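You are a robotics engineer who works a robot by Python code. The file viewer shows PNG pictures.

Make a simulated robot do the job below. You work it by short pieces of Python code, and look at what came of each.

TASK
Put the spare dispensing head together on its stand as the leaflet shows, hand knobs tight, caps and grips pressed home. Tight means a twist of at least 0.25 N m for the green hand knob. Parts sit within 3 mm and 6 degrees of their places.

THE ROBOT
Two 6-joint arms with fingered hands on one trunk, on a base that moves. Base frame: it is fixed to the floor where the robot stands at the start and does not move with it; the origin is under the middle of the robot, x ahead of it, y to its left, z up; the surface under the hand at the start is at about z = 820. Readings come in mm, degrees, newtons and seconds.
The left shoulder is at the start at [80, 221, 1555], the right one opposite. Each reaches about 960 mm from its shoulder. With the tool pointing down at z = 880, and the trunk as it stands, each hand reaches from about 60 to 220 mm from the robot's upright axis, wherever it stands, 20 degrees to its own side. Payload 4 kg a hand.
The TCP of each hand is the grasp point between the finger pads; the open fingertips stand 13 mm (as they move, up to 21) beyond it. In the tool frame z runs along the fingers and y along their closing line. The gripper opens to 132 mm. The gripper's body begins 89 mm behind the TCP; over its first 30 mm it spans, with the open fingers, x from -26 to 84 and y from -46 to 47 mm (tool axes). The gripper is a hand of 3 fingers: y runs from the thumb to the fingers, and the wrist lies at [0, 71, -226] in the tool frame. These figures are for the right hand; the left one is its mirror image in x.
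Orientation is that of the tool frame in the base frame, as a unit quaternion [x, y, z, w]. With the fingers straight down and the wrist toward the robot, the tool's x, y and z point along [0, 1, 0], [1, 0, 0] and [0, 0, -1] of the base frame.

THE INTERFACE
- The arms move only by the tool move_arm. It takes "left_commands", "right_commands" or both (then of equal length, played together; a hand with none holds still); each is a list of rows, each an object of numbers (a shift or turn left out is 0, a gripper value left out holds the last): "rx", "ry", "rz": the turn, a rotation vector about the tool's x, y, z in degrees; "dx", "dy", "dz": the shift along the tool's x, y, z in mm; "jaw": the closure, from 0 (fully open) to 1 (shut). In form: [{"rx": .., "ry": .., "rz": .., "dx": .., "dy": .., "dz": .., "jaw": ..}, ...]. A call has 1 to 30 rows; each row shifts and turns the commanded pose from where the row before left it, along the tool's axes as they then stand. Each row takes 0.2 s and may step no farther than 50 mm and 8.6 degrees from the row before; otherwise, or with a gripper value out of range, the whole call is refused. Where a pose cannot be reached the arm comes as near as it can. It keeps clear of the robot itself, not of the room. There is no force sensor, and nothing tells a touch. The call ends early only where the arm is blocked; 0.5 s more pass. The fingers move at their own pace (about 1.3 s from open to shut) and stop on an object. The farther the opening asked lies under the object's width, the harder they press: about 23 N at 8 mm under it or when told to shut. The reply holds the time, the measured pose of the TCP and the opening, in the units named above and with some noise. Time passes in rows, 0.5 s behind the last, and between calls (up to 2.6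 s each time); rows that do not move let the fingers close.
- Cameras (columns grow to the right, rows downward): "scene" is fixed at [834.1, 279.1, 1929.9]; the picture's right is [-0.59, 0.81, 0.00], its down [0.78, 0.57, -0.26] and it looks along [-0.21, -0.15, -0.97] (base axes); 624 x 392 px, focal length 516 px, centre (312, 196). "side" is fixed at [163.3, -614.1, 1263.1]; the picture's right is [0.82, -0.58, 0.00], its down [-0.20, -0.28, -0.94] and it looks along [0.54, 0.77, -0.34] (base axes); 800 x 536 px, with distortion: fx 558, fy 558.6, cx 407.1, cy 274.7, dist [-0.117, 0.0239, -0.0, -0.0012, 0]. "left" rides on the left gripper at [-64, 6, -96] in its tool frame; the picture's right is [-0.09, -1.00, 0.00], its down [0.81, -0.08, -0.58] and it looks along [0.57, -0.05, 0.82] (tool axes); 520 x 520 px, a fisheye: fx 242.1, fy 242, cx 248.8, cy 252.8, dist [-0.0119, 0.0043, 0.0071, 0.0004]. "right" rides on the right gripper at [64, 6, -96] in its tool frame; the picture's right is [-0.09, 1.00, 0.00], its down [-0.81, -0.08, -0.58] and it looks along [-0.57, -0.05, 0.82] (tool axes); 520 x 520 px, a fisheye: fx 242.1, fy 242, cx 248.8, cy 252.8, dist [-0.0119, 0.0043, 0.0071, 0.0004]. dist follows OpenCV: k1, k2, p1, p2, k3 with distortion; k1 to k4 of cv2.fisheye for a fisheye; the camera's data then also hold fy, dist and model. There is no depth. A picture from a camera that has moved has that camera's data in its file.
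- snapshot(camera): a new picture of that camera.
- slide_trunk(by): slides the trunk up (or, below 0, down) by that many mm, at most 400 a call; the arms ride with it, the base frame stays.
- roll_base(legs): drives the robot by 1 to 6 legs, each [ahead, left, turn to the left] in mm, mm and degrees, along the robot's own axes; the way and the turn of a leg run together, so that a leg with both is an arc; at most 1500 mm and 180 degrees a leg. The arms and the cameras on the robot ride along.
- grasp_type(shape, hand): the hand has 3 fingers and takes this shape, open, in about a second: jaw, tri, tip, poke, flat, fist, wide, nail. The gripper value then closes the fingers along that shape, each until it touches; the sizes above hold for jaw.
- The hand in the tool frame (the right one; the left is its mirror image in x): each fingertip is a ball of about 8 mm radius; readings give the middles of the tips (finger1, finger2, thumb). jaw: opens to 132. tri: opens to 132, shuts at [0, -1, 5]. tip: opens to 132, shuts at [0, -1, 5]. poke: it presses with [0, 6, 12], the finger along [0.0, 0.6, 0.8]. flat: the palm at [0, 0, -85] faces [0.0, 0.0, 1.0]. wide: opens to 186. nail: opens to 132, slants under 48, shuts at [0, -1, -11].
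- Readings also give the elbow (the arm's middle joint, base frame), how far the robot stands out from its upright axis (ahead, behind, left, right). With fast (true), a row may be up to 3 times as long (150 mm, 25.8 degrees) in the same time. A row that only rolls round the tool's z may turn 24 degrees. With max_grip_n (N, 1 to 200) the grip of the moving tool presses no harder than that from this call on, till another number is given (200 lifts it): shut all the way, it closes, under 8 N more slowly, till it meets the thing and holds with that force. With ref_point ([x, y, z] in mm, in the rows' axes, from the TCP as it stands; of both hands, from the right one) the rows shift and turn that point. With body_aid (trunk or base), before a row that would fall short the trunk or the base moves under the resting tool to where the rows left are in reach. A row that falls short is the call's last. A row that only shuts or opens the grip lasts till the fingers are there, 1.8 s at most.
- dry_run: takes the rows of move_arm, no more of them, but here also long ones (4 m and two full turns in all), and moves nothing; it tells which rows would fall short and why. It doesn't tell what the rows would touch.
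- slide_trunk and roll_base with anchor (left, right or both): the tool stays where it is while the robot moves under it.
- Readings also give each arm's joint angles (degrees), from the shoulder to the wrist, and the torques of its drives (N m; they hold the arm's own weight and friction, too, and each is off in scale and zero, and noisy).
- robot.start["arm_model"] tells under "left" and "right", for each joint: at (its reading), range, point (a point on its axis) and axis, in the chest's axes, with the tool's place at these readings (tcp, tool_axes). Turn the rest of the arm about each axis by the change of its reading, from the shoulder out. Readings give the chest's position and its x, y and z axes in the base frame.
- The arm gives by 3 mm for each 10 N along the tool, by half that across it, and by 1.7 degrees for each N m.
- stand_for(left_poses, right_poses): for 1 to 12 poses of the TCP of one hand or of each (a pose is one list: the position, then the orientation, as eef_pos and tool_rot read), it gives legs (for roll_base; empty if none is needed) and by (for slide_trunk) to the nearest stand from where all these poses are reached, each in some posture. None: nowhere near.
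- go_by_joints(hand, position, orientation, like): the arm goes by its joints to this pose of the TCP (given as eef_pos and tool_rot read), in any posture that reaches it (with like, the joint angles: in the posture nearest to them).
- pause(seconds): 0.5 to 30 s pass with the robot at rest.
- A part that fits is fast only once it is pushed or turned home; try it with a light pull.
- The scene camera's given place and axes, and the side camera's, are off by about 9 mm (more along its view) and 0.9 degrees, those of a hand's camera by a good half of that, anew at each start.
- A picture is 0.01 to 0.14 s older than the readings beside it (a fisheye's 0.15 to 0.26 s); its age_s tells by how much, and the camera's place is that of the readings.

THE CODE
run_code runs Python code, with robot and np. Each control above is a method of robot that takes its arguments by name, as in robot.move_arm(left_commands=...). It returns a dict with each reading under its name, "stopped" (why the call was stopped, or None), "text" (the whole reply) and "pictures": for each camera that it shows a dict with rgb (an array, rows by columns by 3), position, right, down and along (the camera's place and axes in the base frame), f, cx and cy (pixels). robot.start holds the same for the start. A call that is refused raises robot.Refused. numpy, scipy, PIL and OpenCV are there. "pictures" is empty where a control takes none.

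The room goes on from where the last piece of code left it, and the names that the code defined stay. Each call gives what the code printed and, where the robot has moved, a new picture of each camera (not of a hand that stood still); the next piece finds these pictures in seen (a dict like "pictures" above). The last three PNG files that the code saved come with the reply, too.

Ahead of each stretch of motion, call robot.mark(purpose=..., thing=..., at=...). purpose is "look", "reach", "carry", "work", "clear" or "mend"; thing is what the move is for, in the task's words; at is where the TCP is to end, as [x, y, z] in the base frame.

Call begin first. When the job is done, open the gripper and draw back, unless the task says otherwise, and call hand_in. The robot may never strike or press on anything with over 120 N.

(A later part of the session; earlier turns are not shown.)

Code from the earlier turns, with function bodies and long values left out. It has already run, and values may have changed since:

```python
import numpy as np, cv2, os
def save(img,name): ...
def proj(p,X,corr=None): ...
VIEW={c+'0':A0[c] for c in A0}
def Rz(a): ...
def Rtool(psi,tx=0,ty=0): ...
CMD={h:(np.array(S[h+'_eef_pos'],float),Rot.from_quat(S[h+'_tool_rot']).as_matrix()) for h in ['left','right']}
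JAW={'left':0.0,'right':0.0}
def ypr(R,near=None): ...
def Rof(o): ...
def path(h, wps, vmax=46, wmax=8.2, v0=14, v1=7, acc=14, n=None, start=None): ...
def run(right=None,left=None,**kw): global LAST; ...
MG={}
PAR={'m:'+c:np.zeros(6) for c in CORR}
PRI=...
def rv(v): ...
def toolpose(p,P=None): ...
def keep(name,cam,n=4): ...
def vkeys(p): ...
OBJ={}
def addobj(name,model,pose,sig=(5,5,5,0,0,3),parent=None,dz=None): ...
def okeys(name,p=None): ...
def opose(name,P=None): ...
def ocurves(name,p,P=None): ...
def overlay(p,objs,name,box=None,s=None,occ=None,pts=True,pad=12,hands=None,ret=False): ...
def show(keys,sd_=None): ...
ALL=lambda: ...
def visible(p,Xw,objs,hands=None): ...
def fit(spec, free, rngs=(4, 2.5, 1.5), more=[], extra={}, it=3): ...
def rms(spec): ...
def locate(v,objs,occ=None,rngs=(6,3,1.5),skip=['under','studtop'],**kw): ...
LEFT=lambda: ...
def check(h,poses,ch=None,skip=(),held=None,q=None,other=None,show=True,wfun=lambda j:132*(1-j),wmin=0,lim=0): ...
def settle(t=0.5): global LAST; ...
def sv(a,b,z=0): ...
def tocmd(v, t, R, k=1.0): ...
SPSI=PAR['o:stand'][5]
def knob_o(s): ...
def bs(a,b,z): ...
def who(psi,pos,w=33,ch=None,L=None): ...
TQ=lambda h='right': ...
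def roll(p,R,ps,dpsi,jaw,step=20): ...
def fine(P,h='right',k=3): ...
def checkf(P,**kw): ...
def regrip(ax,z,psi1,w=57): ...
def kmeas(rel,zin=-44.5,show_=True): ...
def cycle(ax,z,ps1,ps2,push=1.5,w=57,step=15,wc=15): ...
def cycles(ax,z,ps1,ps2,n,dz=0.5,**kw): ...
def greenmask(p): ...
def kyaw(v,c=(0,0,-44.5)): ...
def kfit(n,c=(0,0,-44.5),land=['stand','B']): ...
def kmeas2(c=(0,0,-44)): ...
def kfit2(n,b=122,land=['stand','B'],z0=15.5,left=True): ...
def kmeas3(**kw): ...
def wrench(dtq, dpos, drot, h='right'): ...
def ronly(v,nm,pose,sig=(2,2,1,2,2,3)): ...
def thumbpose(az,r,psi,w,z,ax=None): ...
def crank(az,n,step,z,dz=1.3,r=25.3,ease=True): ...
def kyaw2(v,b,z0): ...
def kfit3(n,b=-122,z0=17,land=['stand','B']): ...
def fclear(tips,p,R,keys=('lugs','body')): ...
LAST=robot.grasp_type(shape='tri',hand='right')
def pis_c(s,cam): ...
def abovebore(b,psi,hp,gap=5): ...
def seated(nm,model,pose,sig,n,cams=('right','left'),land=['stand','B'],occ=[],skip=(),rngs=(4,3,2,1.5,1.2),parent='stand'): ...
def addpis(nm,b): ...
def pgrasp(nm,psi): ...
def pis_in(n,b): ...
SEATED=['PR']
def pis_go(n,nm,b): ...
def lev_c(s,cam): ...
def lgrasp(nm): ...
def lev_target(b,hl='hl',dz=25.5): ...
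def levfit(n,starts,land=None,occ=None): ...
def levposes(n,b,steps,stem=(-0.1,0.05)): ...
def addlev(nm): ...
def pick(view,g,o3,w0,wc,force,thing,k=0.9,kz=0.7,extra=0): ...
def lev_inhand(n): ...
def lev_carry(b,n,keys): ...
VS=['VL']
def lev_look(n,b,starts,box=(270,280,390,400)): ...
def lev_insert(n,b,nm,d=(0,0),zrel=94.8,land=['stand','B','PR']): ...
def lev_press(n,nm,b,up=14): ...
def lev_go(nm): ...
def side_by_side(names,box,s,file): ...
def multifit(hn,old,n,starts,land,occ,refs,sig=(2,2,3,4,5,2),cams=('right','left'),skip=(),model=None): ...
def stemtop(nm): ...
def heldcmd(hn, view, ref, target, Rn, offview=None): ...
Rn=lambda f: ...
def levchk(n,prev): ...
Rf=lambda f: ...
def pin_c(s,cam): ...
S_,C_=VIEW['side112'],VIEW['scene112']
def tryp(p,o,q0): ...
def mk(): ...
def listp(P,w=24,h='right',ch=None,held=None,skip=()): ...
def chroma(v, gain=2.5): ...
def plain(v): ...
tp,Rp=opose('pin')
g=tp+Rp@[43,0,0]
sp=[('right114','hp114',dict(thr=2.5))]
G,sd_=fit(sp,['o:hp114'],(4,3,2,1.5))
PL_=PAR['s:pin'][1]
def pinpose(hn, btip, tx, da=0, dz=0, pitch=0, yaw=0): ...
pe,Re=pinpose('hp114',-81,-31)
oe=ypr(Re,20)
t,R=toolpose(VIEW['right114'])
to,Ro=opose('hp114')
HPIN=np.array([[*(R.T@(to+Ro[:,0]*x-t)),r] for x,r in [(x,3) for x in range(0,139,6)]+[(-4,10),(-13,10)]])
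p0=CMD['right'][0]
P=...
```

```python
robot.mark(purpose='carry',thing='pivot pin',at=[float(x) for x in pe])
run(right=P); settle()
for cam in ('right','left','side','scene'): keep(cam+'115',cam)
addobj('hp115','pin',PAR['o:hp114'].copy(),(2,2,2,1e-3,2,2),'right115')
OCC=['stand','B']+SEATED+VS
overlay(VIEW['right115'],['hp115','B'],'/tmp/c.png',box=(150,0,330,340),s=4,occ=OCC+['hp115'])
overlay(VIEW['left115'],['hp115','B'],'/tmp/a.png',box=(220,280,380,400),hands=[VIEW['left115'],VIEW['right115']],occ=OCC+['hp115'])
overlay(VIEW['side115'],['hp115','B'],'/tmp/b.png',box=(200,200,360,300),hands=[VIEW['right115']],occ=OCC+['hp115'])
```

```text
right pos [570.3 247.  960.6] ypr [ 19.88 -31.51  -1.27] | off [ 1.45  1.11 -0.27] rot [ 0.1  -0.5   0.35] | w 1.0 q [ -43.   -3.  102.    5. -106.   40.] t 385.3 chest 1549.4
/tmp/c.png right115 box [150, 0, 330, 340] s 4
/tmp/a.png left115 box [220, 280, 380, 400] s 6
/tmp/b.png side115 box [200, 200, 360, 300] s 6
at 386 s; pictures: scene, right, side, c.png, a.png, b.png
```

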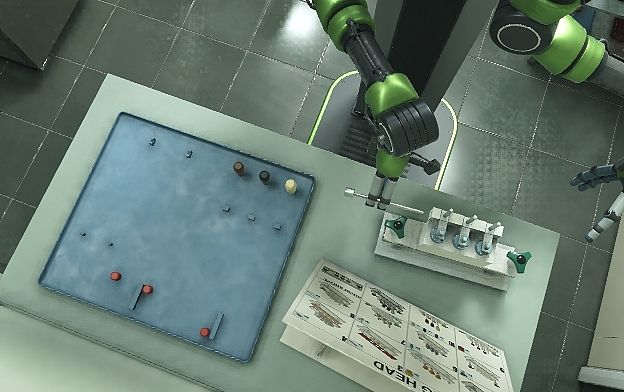

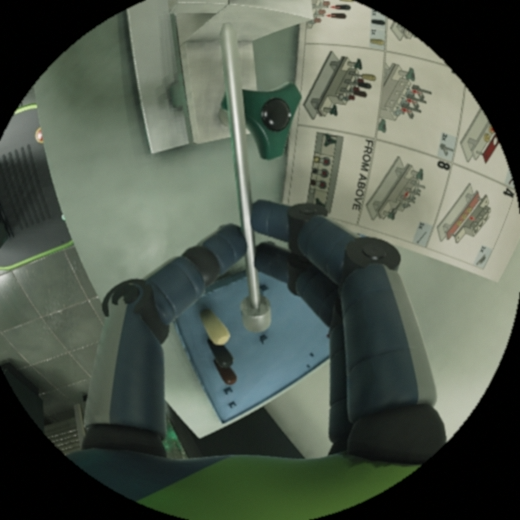

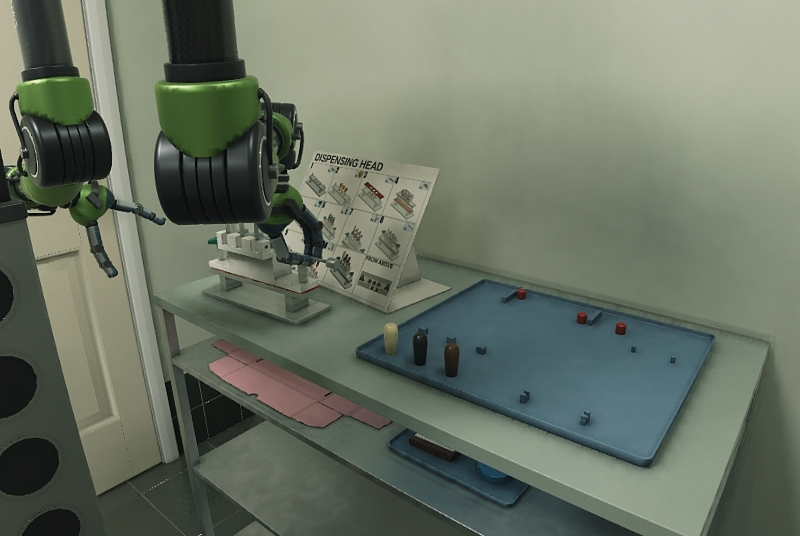

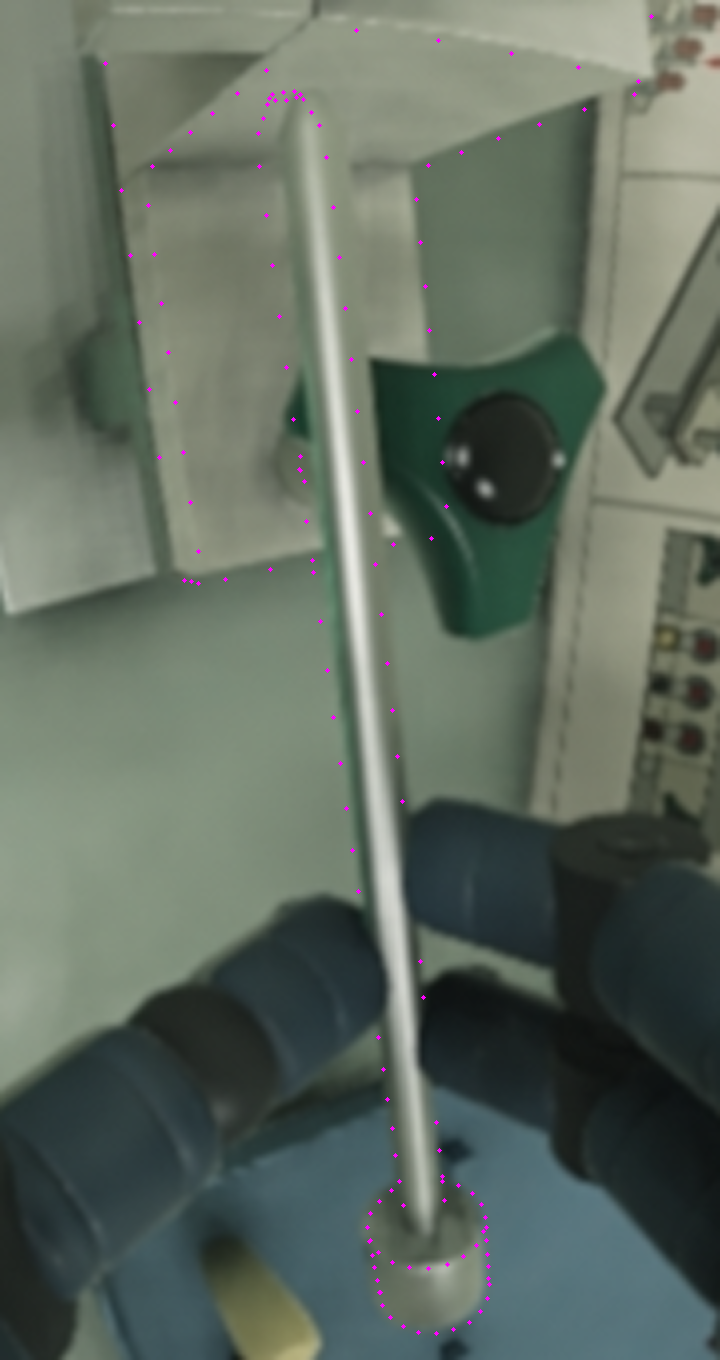

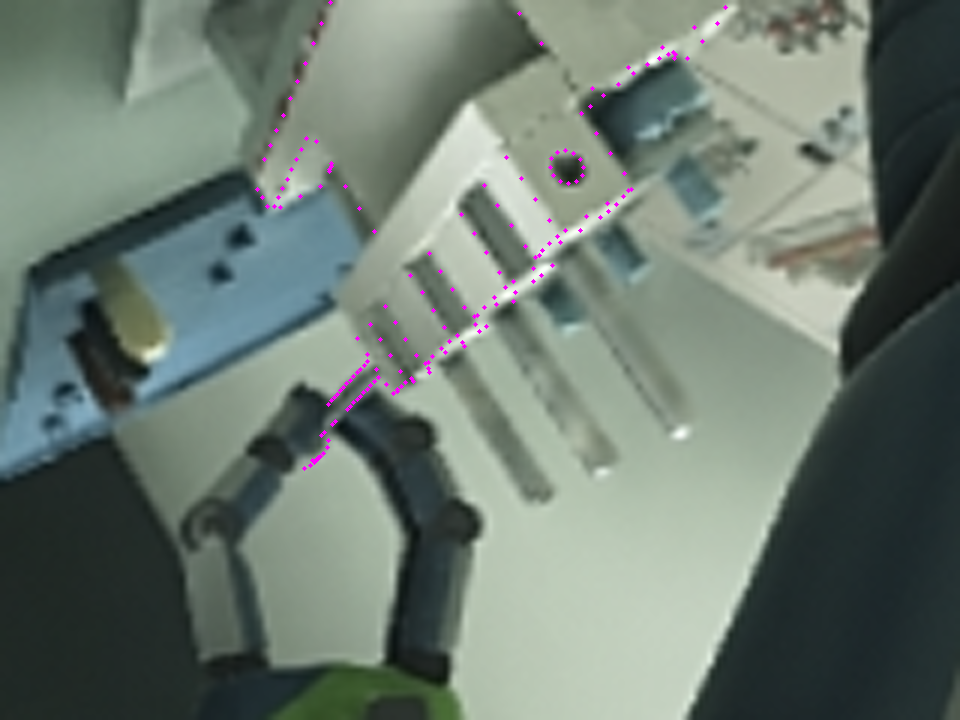

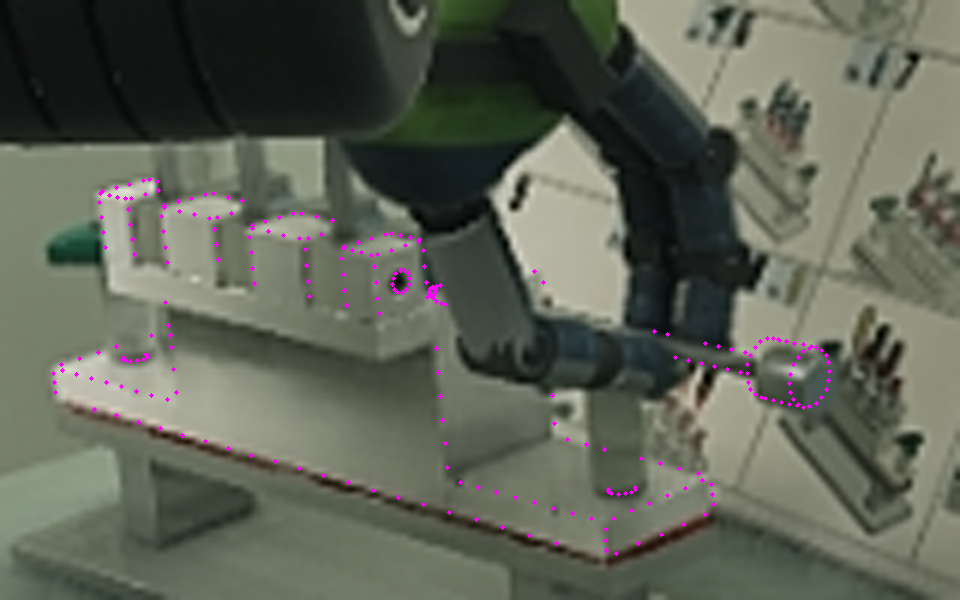

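```python
print([k for k in OBJ if k[0]=='k' or k[:2]=='hk'][-8:], [ (k,PAR['o:'+k].round(1),OBJ[k]['parent']) for k in OBJ if k in('kR','KR','kL','KL')])
for cam in ('right','left','side'): keep(cam+'115',cam,10)
def enh(v,box,s,file=None,objs=(),occ=None,hands=None,lo=1,hi=99):
    p=VIEW[v]; a=p['rgb'][box[1]:box[3],box[0]:box[2]].astype(np.float32); l,h=np.percentile(a,lo),np.percentile(a,hi)
    im=np.clip((cv2.resize(a,None,fx=s,fy=s,interpolation=cv2.INTER_CUBIC)-l)/(h-l)*255,0,255).astype(np.uint8)
    for o in objs:
        for k,c in ocurves(o,p):
            for u in proj(p,c)[visible(p,c,occ or objs,hands)]: cv2.circle(im,(int((u[0]-box[0])*s),int((u[1]-box[1])*s)),2,(255,0,255),-1)
    if file: save(im,file)
    return im
sp=locate('right115',['stand','B'],occ=OCC+['hp115'],rngs=(6,4,2,1.5)); sp=locate('left115',['stand','B'],occ=OCC,rngs=(3,2,1.5),hands=[VIEW['left115'],VIEW['right115']])
save(np.hstack([enh('right115',(195,0,265,90),10),enh('right115',(195,0,265,90),10,objs=['hp115','B'],occ=OCC+['hp115'])]),'/tmp/a.png')
save(np.hstack([enh('left115',(258,325,298,365),18),enh('left115',(258,325,298,365),18,objs=['hp115','B'],occ=OCC+['hp115'],hands=[VIEW['left115'],VIEW['right115']])]),'/tmp/b.png')
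save(np.vstack([enh('side115',(255,232,345,275),14),enh('side115',(255,232,345,275),14,objs=['hp115','B'],occ=OCC+['hp115'],hands=[VIEW['right115']])]),'/tmp/c.png')
```

```text
['hk42', 'hk43', 'hk44', 'hk45', 'hk46', 'hk47', 'hk48', 'hk49'] []
right115 tool [571.28 245.65 960.26] [ 19.89 -31.49  -1.25] -cmd [ 2.43 -0.24 -0.62] [ 0.12 -0.48  0.37] adj [ 0.5  -1.5   0.96  0.05  0.03 -0.06] sd [0.25 0.19 0.3 ]
{('right115', 'stand'): (16, 0.77), ('right115', 'B'): (38, 0.44)}
left115 tool [340.17 590.58 939.82] [194.99  32.03  18.41] -cmd [ 0.01 -0.6   0.28] [-0.02  0.09  0.14] adj [ 0.45 -0.41 -1.17 -0.04 -0.   -0.08] sd [0.32 0.28 0.31]
{('left115', 'stand'): (65, 0.6), ('left115', 'B'): (200, 0.57)}
at 386 s; pictures: a.png, b.png, c.png
```

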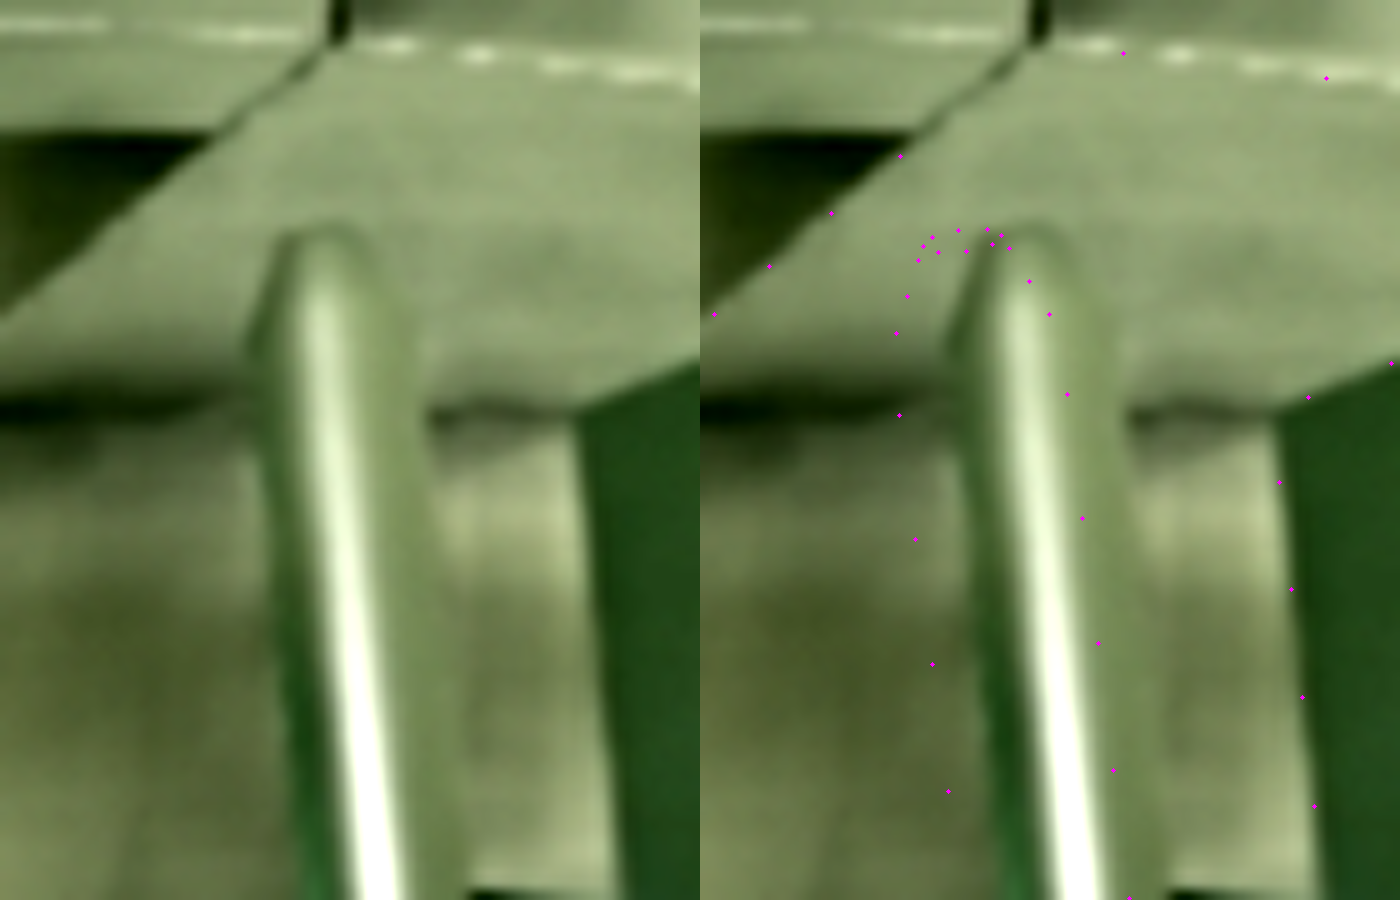

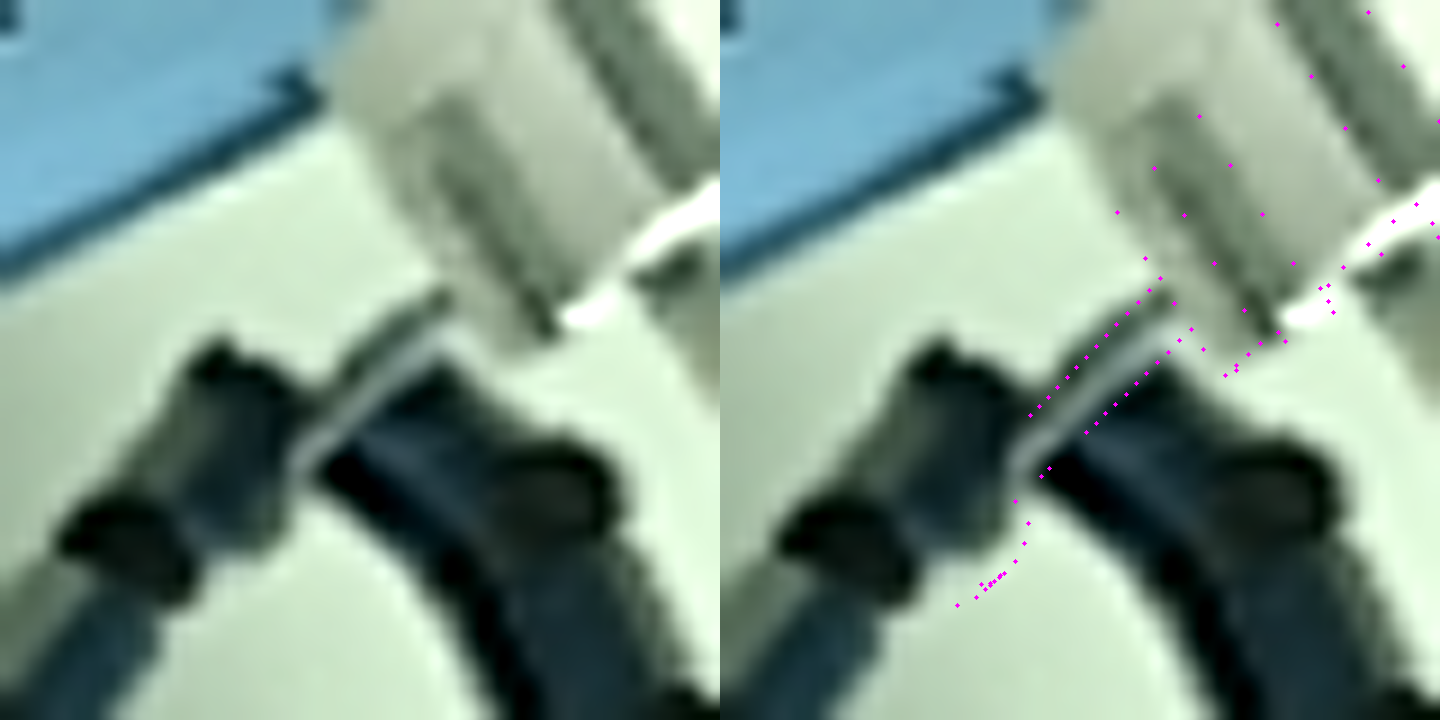

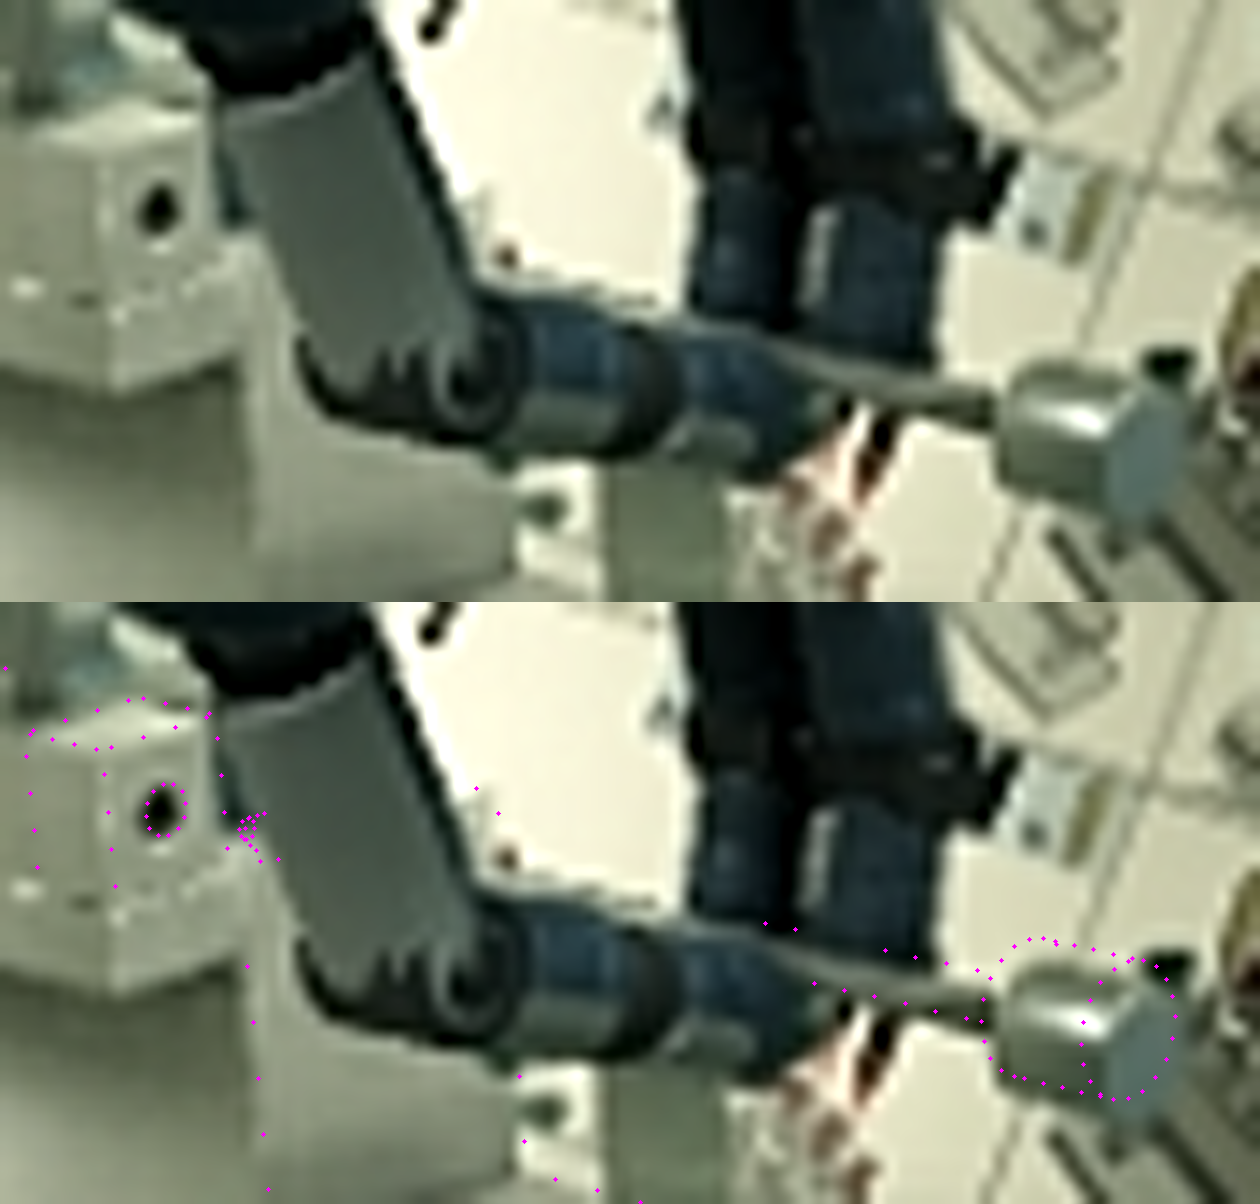

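```python
def ptgrp(v,obj,pts,sig=0.4):
    p=VIEW[v]; X=np.array([a for a,b in pts],float); U=np.array([b for a,b in pts],float)
    def fun(P):
        t,R=opose(obj,P); return ((proj(p,X@R.T+t,P)-U)/sig).ravel()
    return (list(dict.fromkeys(vkeys(p)+okeys(obj))),fun,0)
def pinrep(hn):
    to,Ro=opose(hn); tb,Rb=opose('B'); h0=tb+Rb@np.array([35.96,0,81.02]); f=lambda x: Rz(SPSI).T@(to+Ro[:,0]*x-h0); d=Rz(SPSI).T@Ro[:,0]
    print(hn,'tip',f(PL_),'grip',f(43),'neck',f(0),'yaw %.2f pitch %.2f'%(np.degrees(np.arctan2(-d[0],d[1])),np.degrees(np.arcsin(d[2])))); return f(PL_),d
def pinfit(n,pose,more=[],rngs=(2.5,2,1.5),cams=('right','left','side','scene'),skip=()):
    hn='hp'+n; addobj(hn,'pin',pose,(2,2,3,1e-3,4,2),'right'+n); occ=OCC+[hn]; sp=[]; free=['o:'+hn]; ex={}; keepm={}
    for c in cams:
        v=c+n; hands=[VIEW['right'+n]] if c!='left' else [VIEW[v],VIEW['right'+n]]
        if c in MG: free.append('v:'+v); ex['v:'+v]=(np.zeros(6),np.array([1.5,1.5,1.5,.15,.15,.15]))
        else: keepm[c]=MS0.setdefault(c,PAR['m:'+c].copy()); free.append('m:'+c); ex['m:'+c]=(keepm[c],np.array([0,0,0,.1,.1,0]))
        sp+=[(v,o,dict(occ=occ,hands=hands,skip=('under','studtop'))) for o in ('stand','B')]
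        sp.append((v,hn,dict(occ=occ,hands=hands,thr=1.2,skip=skip if c=='right' else ('rod','taper','tip') if c!='left' else ('head','h0','h1'))))
    G,sd_=fit(sp,free,rngs,more=more,extra=ex); show(['o:'+hn],sd_); rms([s for s in sp if s[1]==hn]); print({c:(PAR['m:'+c]-keepm[c]).round(3) for c in keepm})
    t,R=toolpose(VIEW['right'+n]); print('-cmd',t-VIEW['right'+n]['cmd'][0]); return pinrep(hn)
MS0={}
addobj('hp115','pin',[0,-43,-5.5,0,-3.5,88.5],(2,2,3,1e-3,4,2),'right115')
man=[ptgrp('right115','hp115',[((PL_,0,0),(227.6,24.0))],0.6)]
pinfit('115',[0,-43,-5.5,0,-3.5,88.5],more=man)
def pinview(n):
    hn='hp'+n; occ=OCC+[hn]
    save(np.hstack([enh('right'+n,(195,0,275,170),7,objs=[hn,'B'],occ=occ),enh('right'+n,(210,170,290,340),7,objs=[hn,'B'],occ=occ)]),'/tmp/a.png')
    save(np.hstack([enh('left'+n,(258,325,298,365),18,objs=[hn,'B'],occ=occ,hands=[VIEW['left'+n],VIEW['right'+n]]),enh('scene'+n,(340,175,440,235),12,objs=[hn,'B'],occ=occ,hands=[VIEW['right'+n]])]),'/tmp/b.png')
    enh('side'+n,(255,232,345,275),14,'/tmp/c.png',objs=[hn,'B'],occ=occ,hands=[VIEW['right'+n]])
pinview('115')
```

```text
o:hp115 [  0.37 -43.49  -4.37  -0.    -2.26  88.81] [0.08 0.2  0.19 0.   0.31 0.05]
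{('right115', 'hp115'): (83, 0.48), ('left115', 'hp115'): (25, 0.72), ('side115', 'hp115'): (40, 0.6), ('scene115', 'hp115'): (45, 0.68)}
{'side': array([0.  , 0.  , 0.  , 0.01, 0.03, 0.  ]), 'scene': array([ 0.  ,  0.  ,  0.  , -0.01,  0.02,  0.  ])}
-cmd [ 3.12 -0.36 -2.08]
hp115 tip [  2.96 -83.04   0.22] grip [   3.2  -177.98   -2.22] neck [   3.31 -220.97   -3.32] yaw 0.15 pitch 1.47
at 386 s; pictures: a.png, b.png, c.png
```

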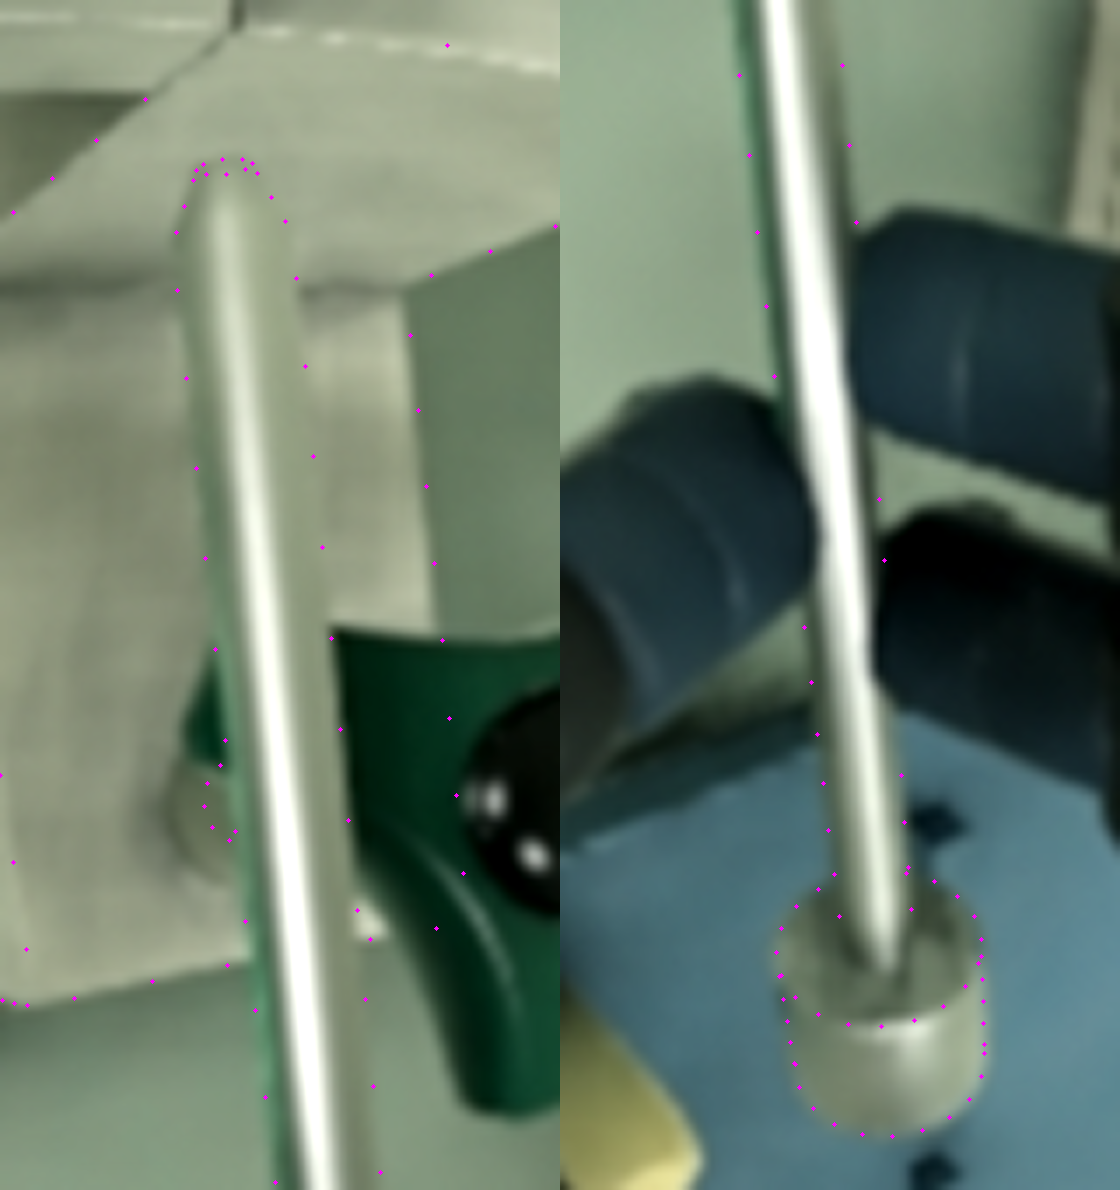

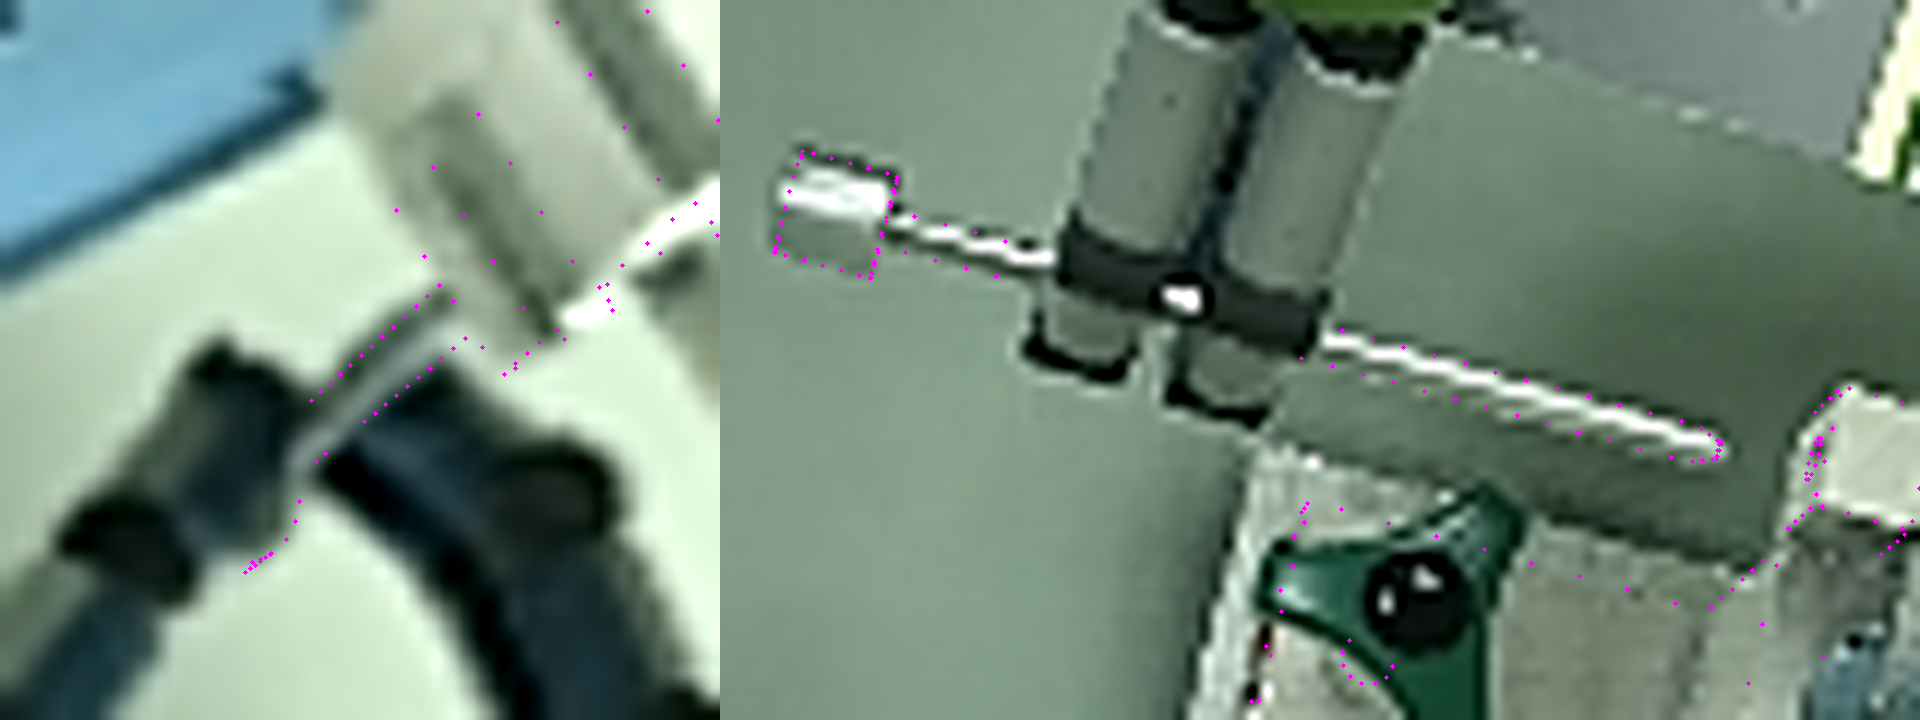

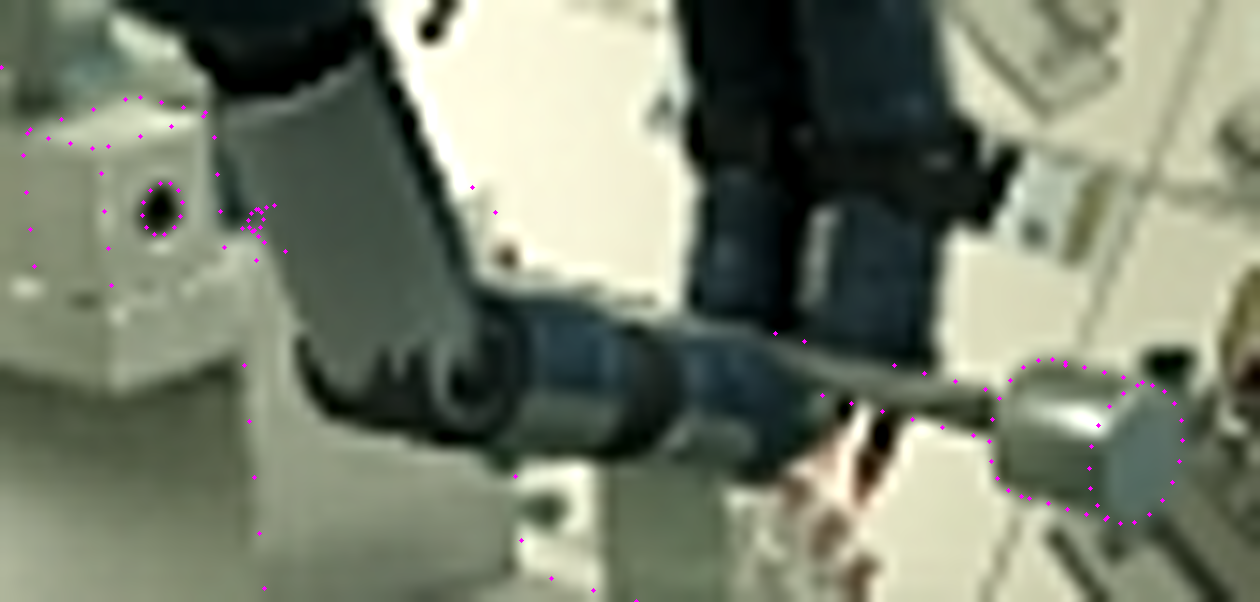

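```python
def pincmd(n,btip,da=0,dz=0,pitch=0,yaw=0,tx=-31.5):
    t,R=pinpose('hp'+n,btip,tx,da,dz,pitch,yaw); pc,o=tocmd('right'+n,t,R); return (pc,Rof(o),JAW['right'],o[0])
e=pincmd('115',-72.5); print(e[0],ypr(e[1],20),CMD['right'][0])
P=path('right',[(e[0],tuple(ypr(e[1],20)))],vmax=5,v0=4,v1=3,acc=3,n=3); print(len(P))
run(right=P); settle()
def pinlook(n,prev,**kw):
    for cam in ('right','left','side','scene'): keep(cam+n,cam,8)
    r=pinfit(n,PAR['o:hp'+prev].copy(),rngs=(3,2,1.5),**kw); pinview(n); print(LAST['right_fingertips'],TQ()); return r
pinlook('116','115')
```

```text
[562.28 254.75 963.07] [ 19.77 -30.98  -2.73] [568.85 245.89 960.87]
3
right pos [563.7 256.2 961.7] ypr [ 19.78 -31.25  -2.7 ] | off [ 1.42  1.45 -1.37] rot [ 0.12 -0.24  0.03] | w 1.0 q [ -45.   -2.  101.    4. -107.   43.] t 386.8 chest 1549.4
o:hp116 [  0.38 -43.5   -4.35  -0.    -2.07  89.04] [0.08 0.17 0.17 0.   0.27 0.05]
{('right116', 'hp116'): (89, 0.57), ('left116', 'hp116'): (26, 0.51), ('side116', 'hp116'): (42, 0.56), ('scene116', 'hp116'): (50, 0.82)}
{'side': array([0.  , 0.  , 0.  , 0.01, 0.02, 0.  ]), 'scene': array([ 0.  ,  0.  ,  0.  , -0.01,  0.01,  0.  ])}
-cmd [ 3.12 -1.02 -1.89]
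hp116 tip [  0.34 -73.14   0.07] grip [  -0.29 -168.11   -0.02] neck [  -0.58 -211.11   -0.07] yaw -0.38 pitch 0.06
[[12.1, 8.9, 4.7], [-11.5, 9.7, 5.0], [0.4, -7.6, 4.0]] [ 1.64  7.78  0.16  9.18 -0.09  0.14  0.13]
at 387 s; pictures: scene, right, side, a.png, b.png, c.png
```

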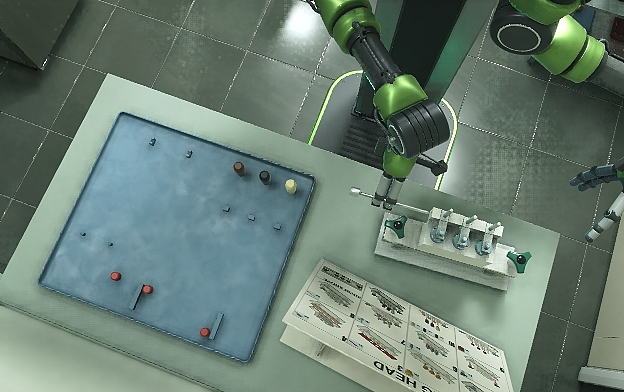

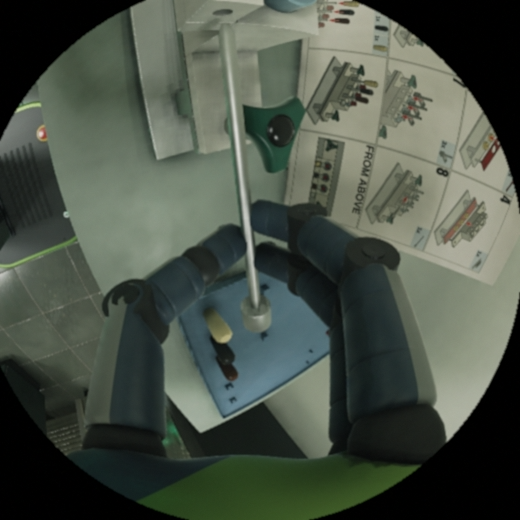

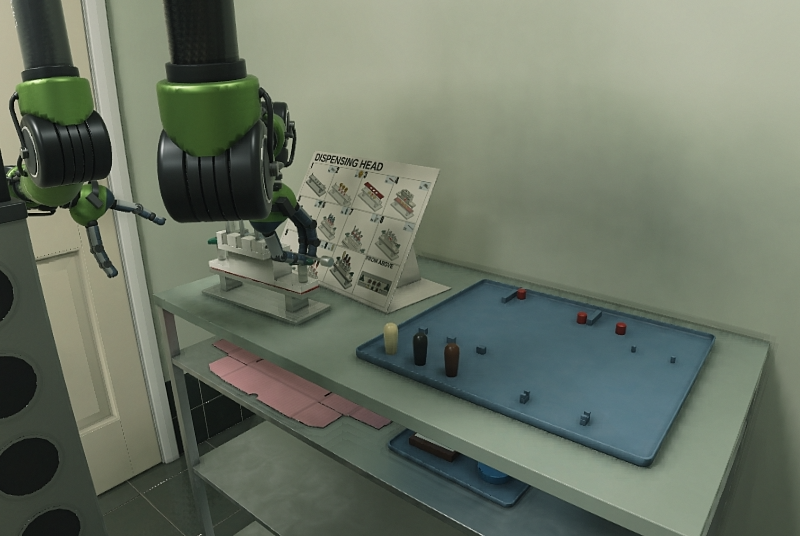

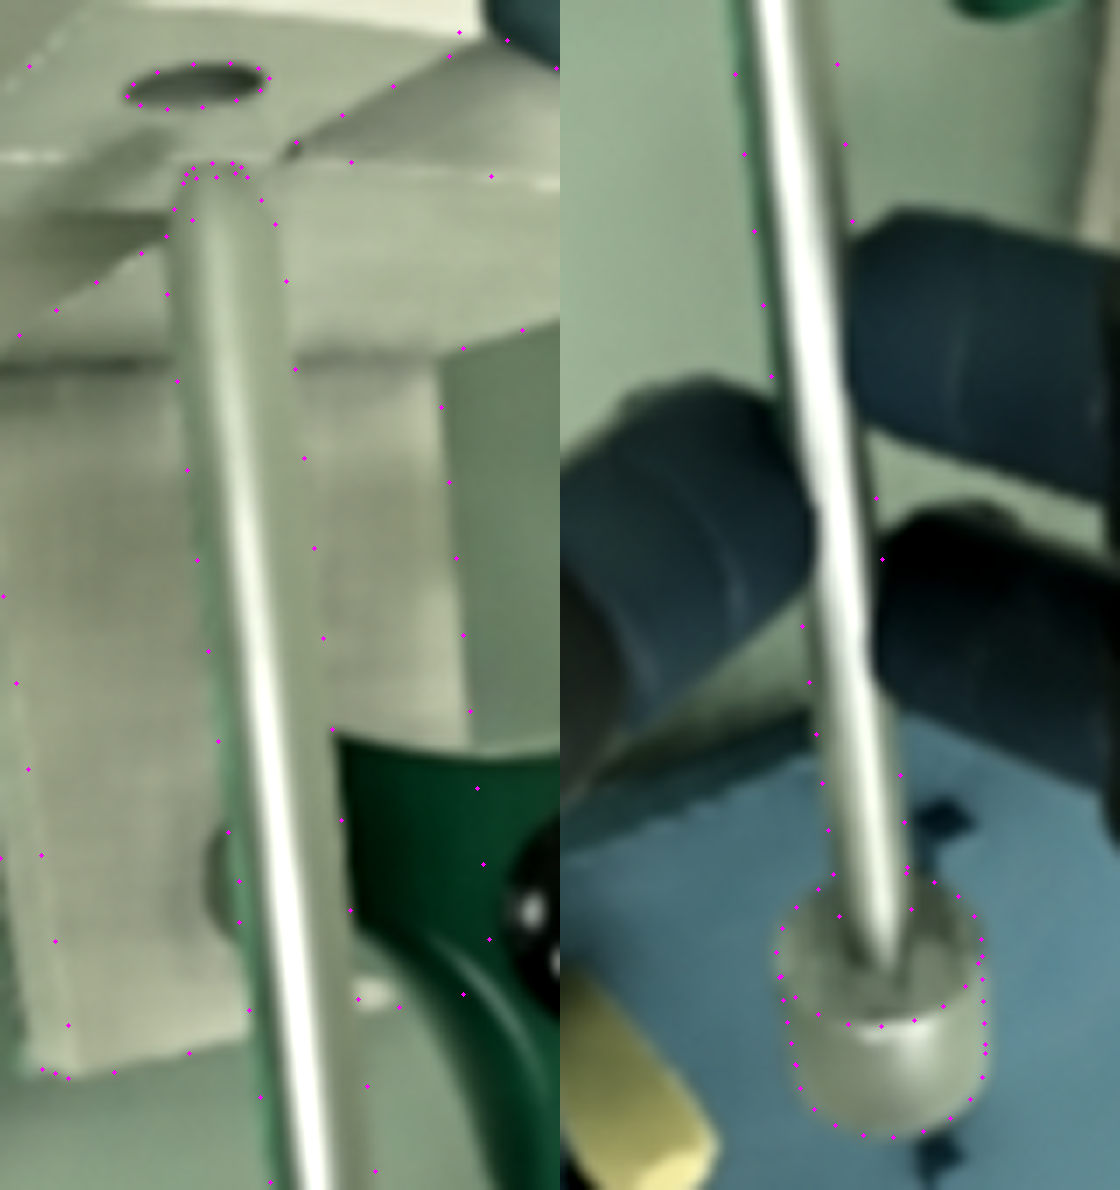

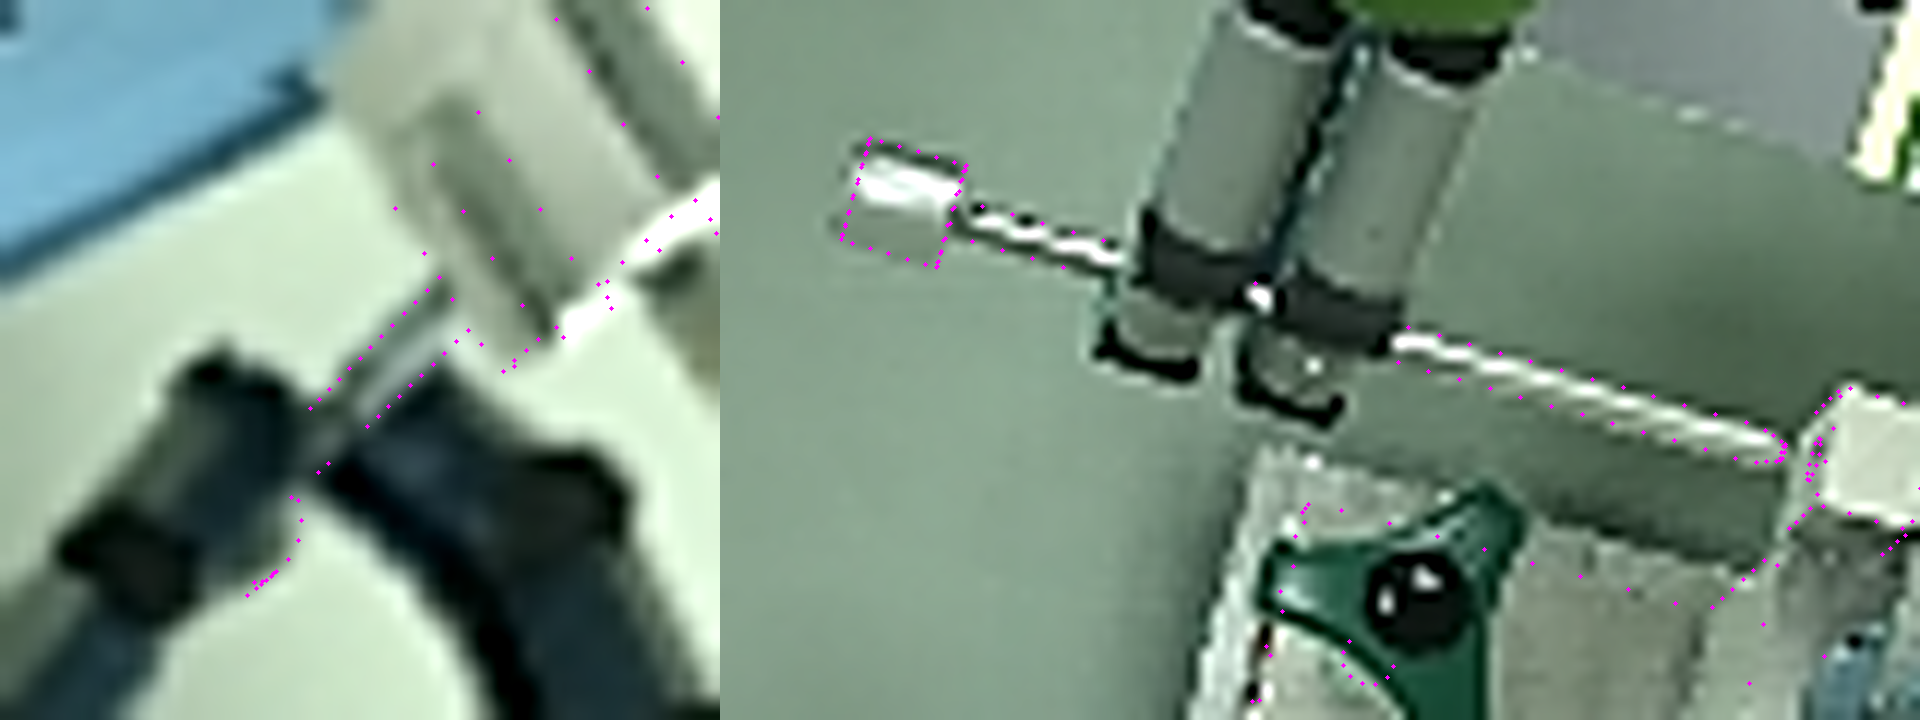

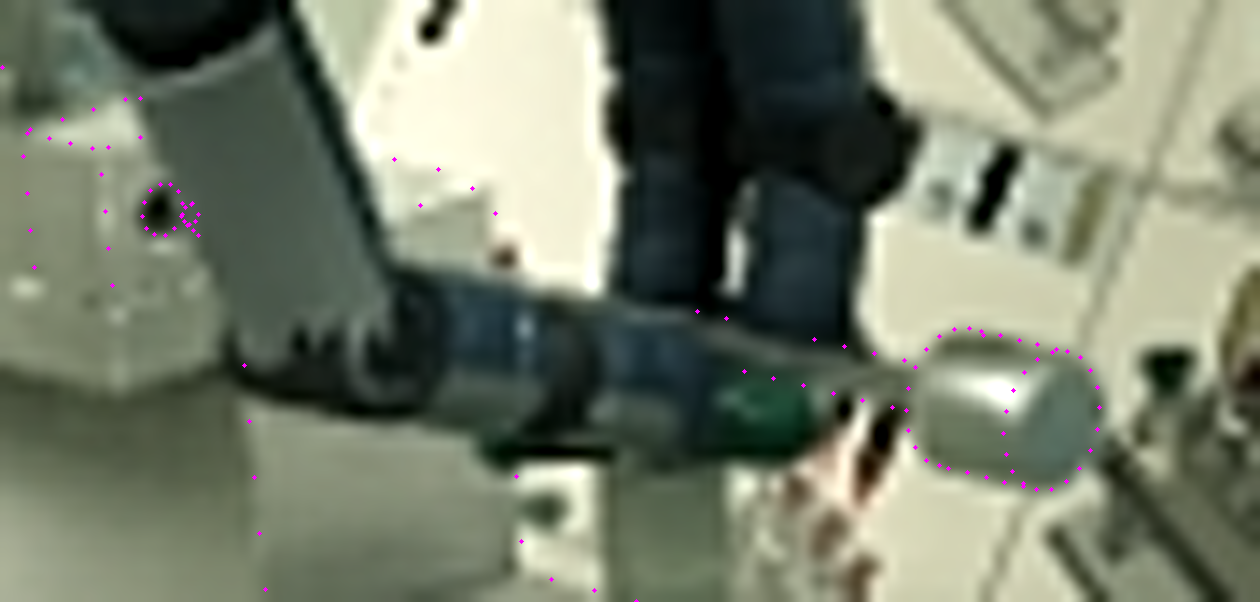

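```python
e=pincmd('116',-73.1,da=0.1); e2=pincmd('116',2,da=0.1); print(e[0],e2[0],CMD['right'][0])
check('right',[(e[0]+sv(0,s,0),e[1],e[2],e[3]) for s in (0,20,40,60,75)],other=LEFT(),skip=('pin',),lim=-5)
P=[(e[0]+sv(0,s,0),e[1],e[2],e[3]) for s in (2.5,5.5,9,13,17.5,22,26)]
robot.mark(purpose='work',thing='pivot pin',at=[float(x) for x in e2[0]])
a=TQ(); run(right=P); print(TQ()-a); pinlook('117','116',skip=('taper','tip'))
```

```text
[562.66 254.9  963.08] [537.16 325.55 963.08] [562.28 254.75 963.07]
right 5 rows; ik err 0.0 margin (7.4, 'row', 0, 'J', 4) dq 3 qend [ -53.    6.   92.    5. -106.   50.] [('lugs', (1.8, 4)), ('body', (10.9, 4)), ('kR', (14.3, 2)), ('VR', (18.4, 4)), ('VRp', (18.8, 4))]
right pos [554.8 279.8 959.9] ypr [ 20.24 -31.71  -3.08] | off [ 0.96  0.44 -3.18] rot [-0.12 -0.45  0.01] | w 0.2 q [ -49.    1.   98.    4. -107.   46.] t 389.2 chest 1549.4
[-0.54  1.79 -0.88  0.33  0.16 -0.02  0.01]
o:hp117 [ -0.89 -45.06  -4.3   -0.    -0.84  88.37] [0.1  0.24 0.29 0.   0.57 0.07]
{('right117', 'hp117'): (47, 0.65), ('left117', 'hp117'): (11, 0.85), ('side117', 'hp117'): (40, 0.62), ('scene117', 'hp117'): (42, 0.64)}
{'side': array([0.  , 0.  , 0.  , 0.01, 0.03, 0.  ]), 'scene': array([ 0.  ,  0.  ,  0.  , -0.  ,  0.01,  0.  ])}
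-cmd [ 1.82 -0.28 -0.64]
hp117 tip [  1.31 -47.66  -2.27] grip [  -1.04 -142.57    0.21] neck [  -2.11 -185.54    1.33] yaw -1.42 pitch -1.49
[[11.3, 6.6, 3.8], [-11.5, 6.2, 3.0], [1.0, -4.6, 3.2]] [ 1.1   9.57 -0.72  9.51  0.07  0.12  0.14]
at 389 s; pictures: scene, right, side, a.png, b.png, c.png
```

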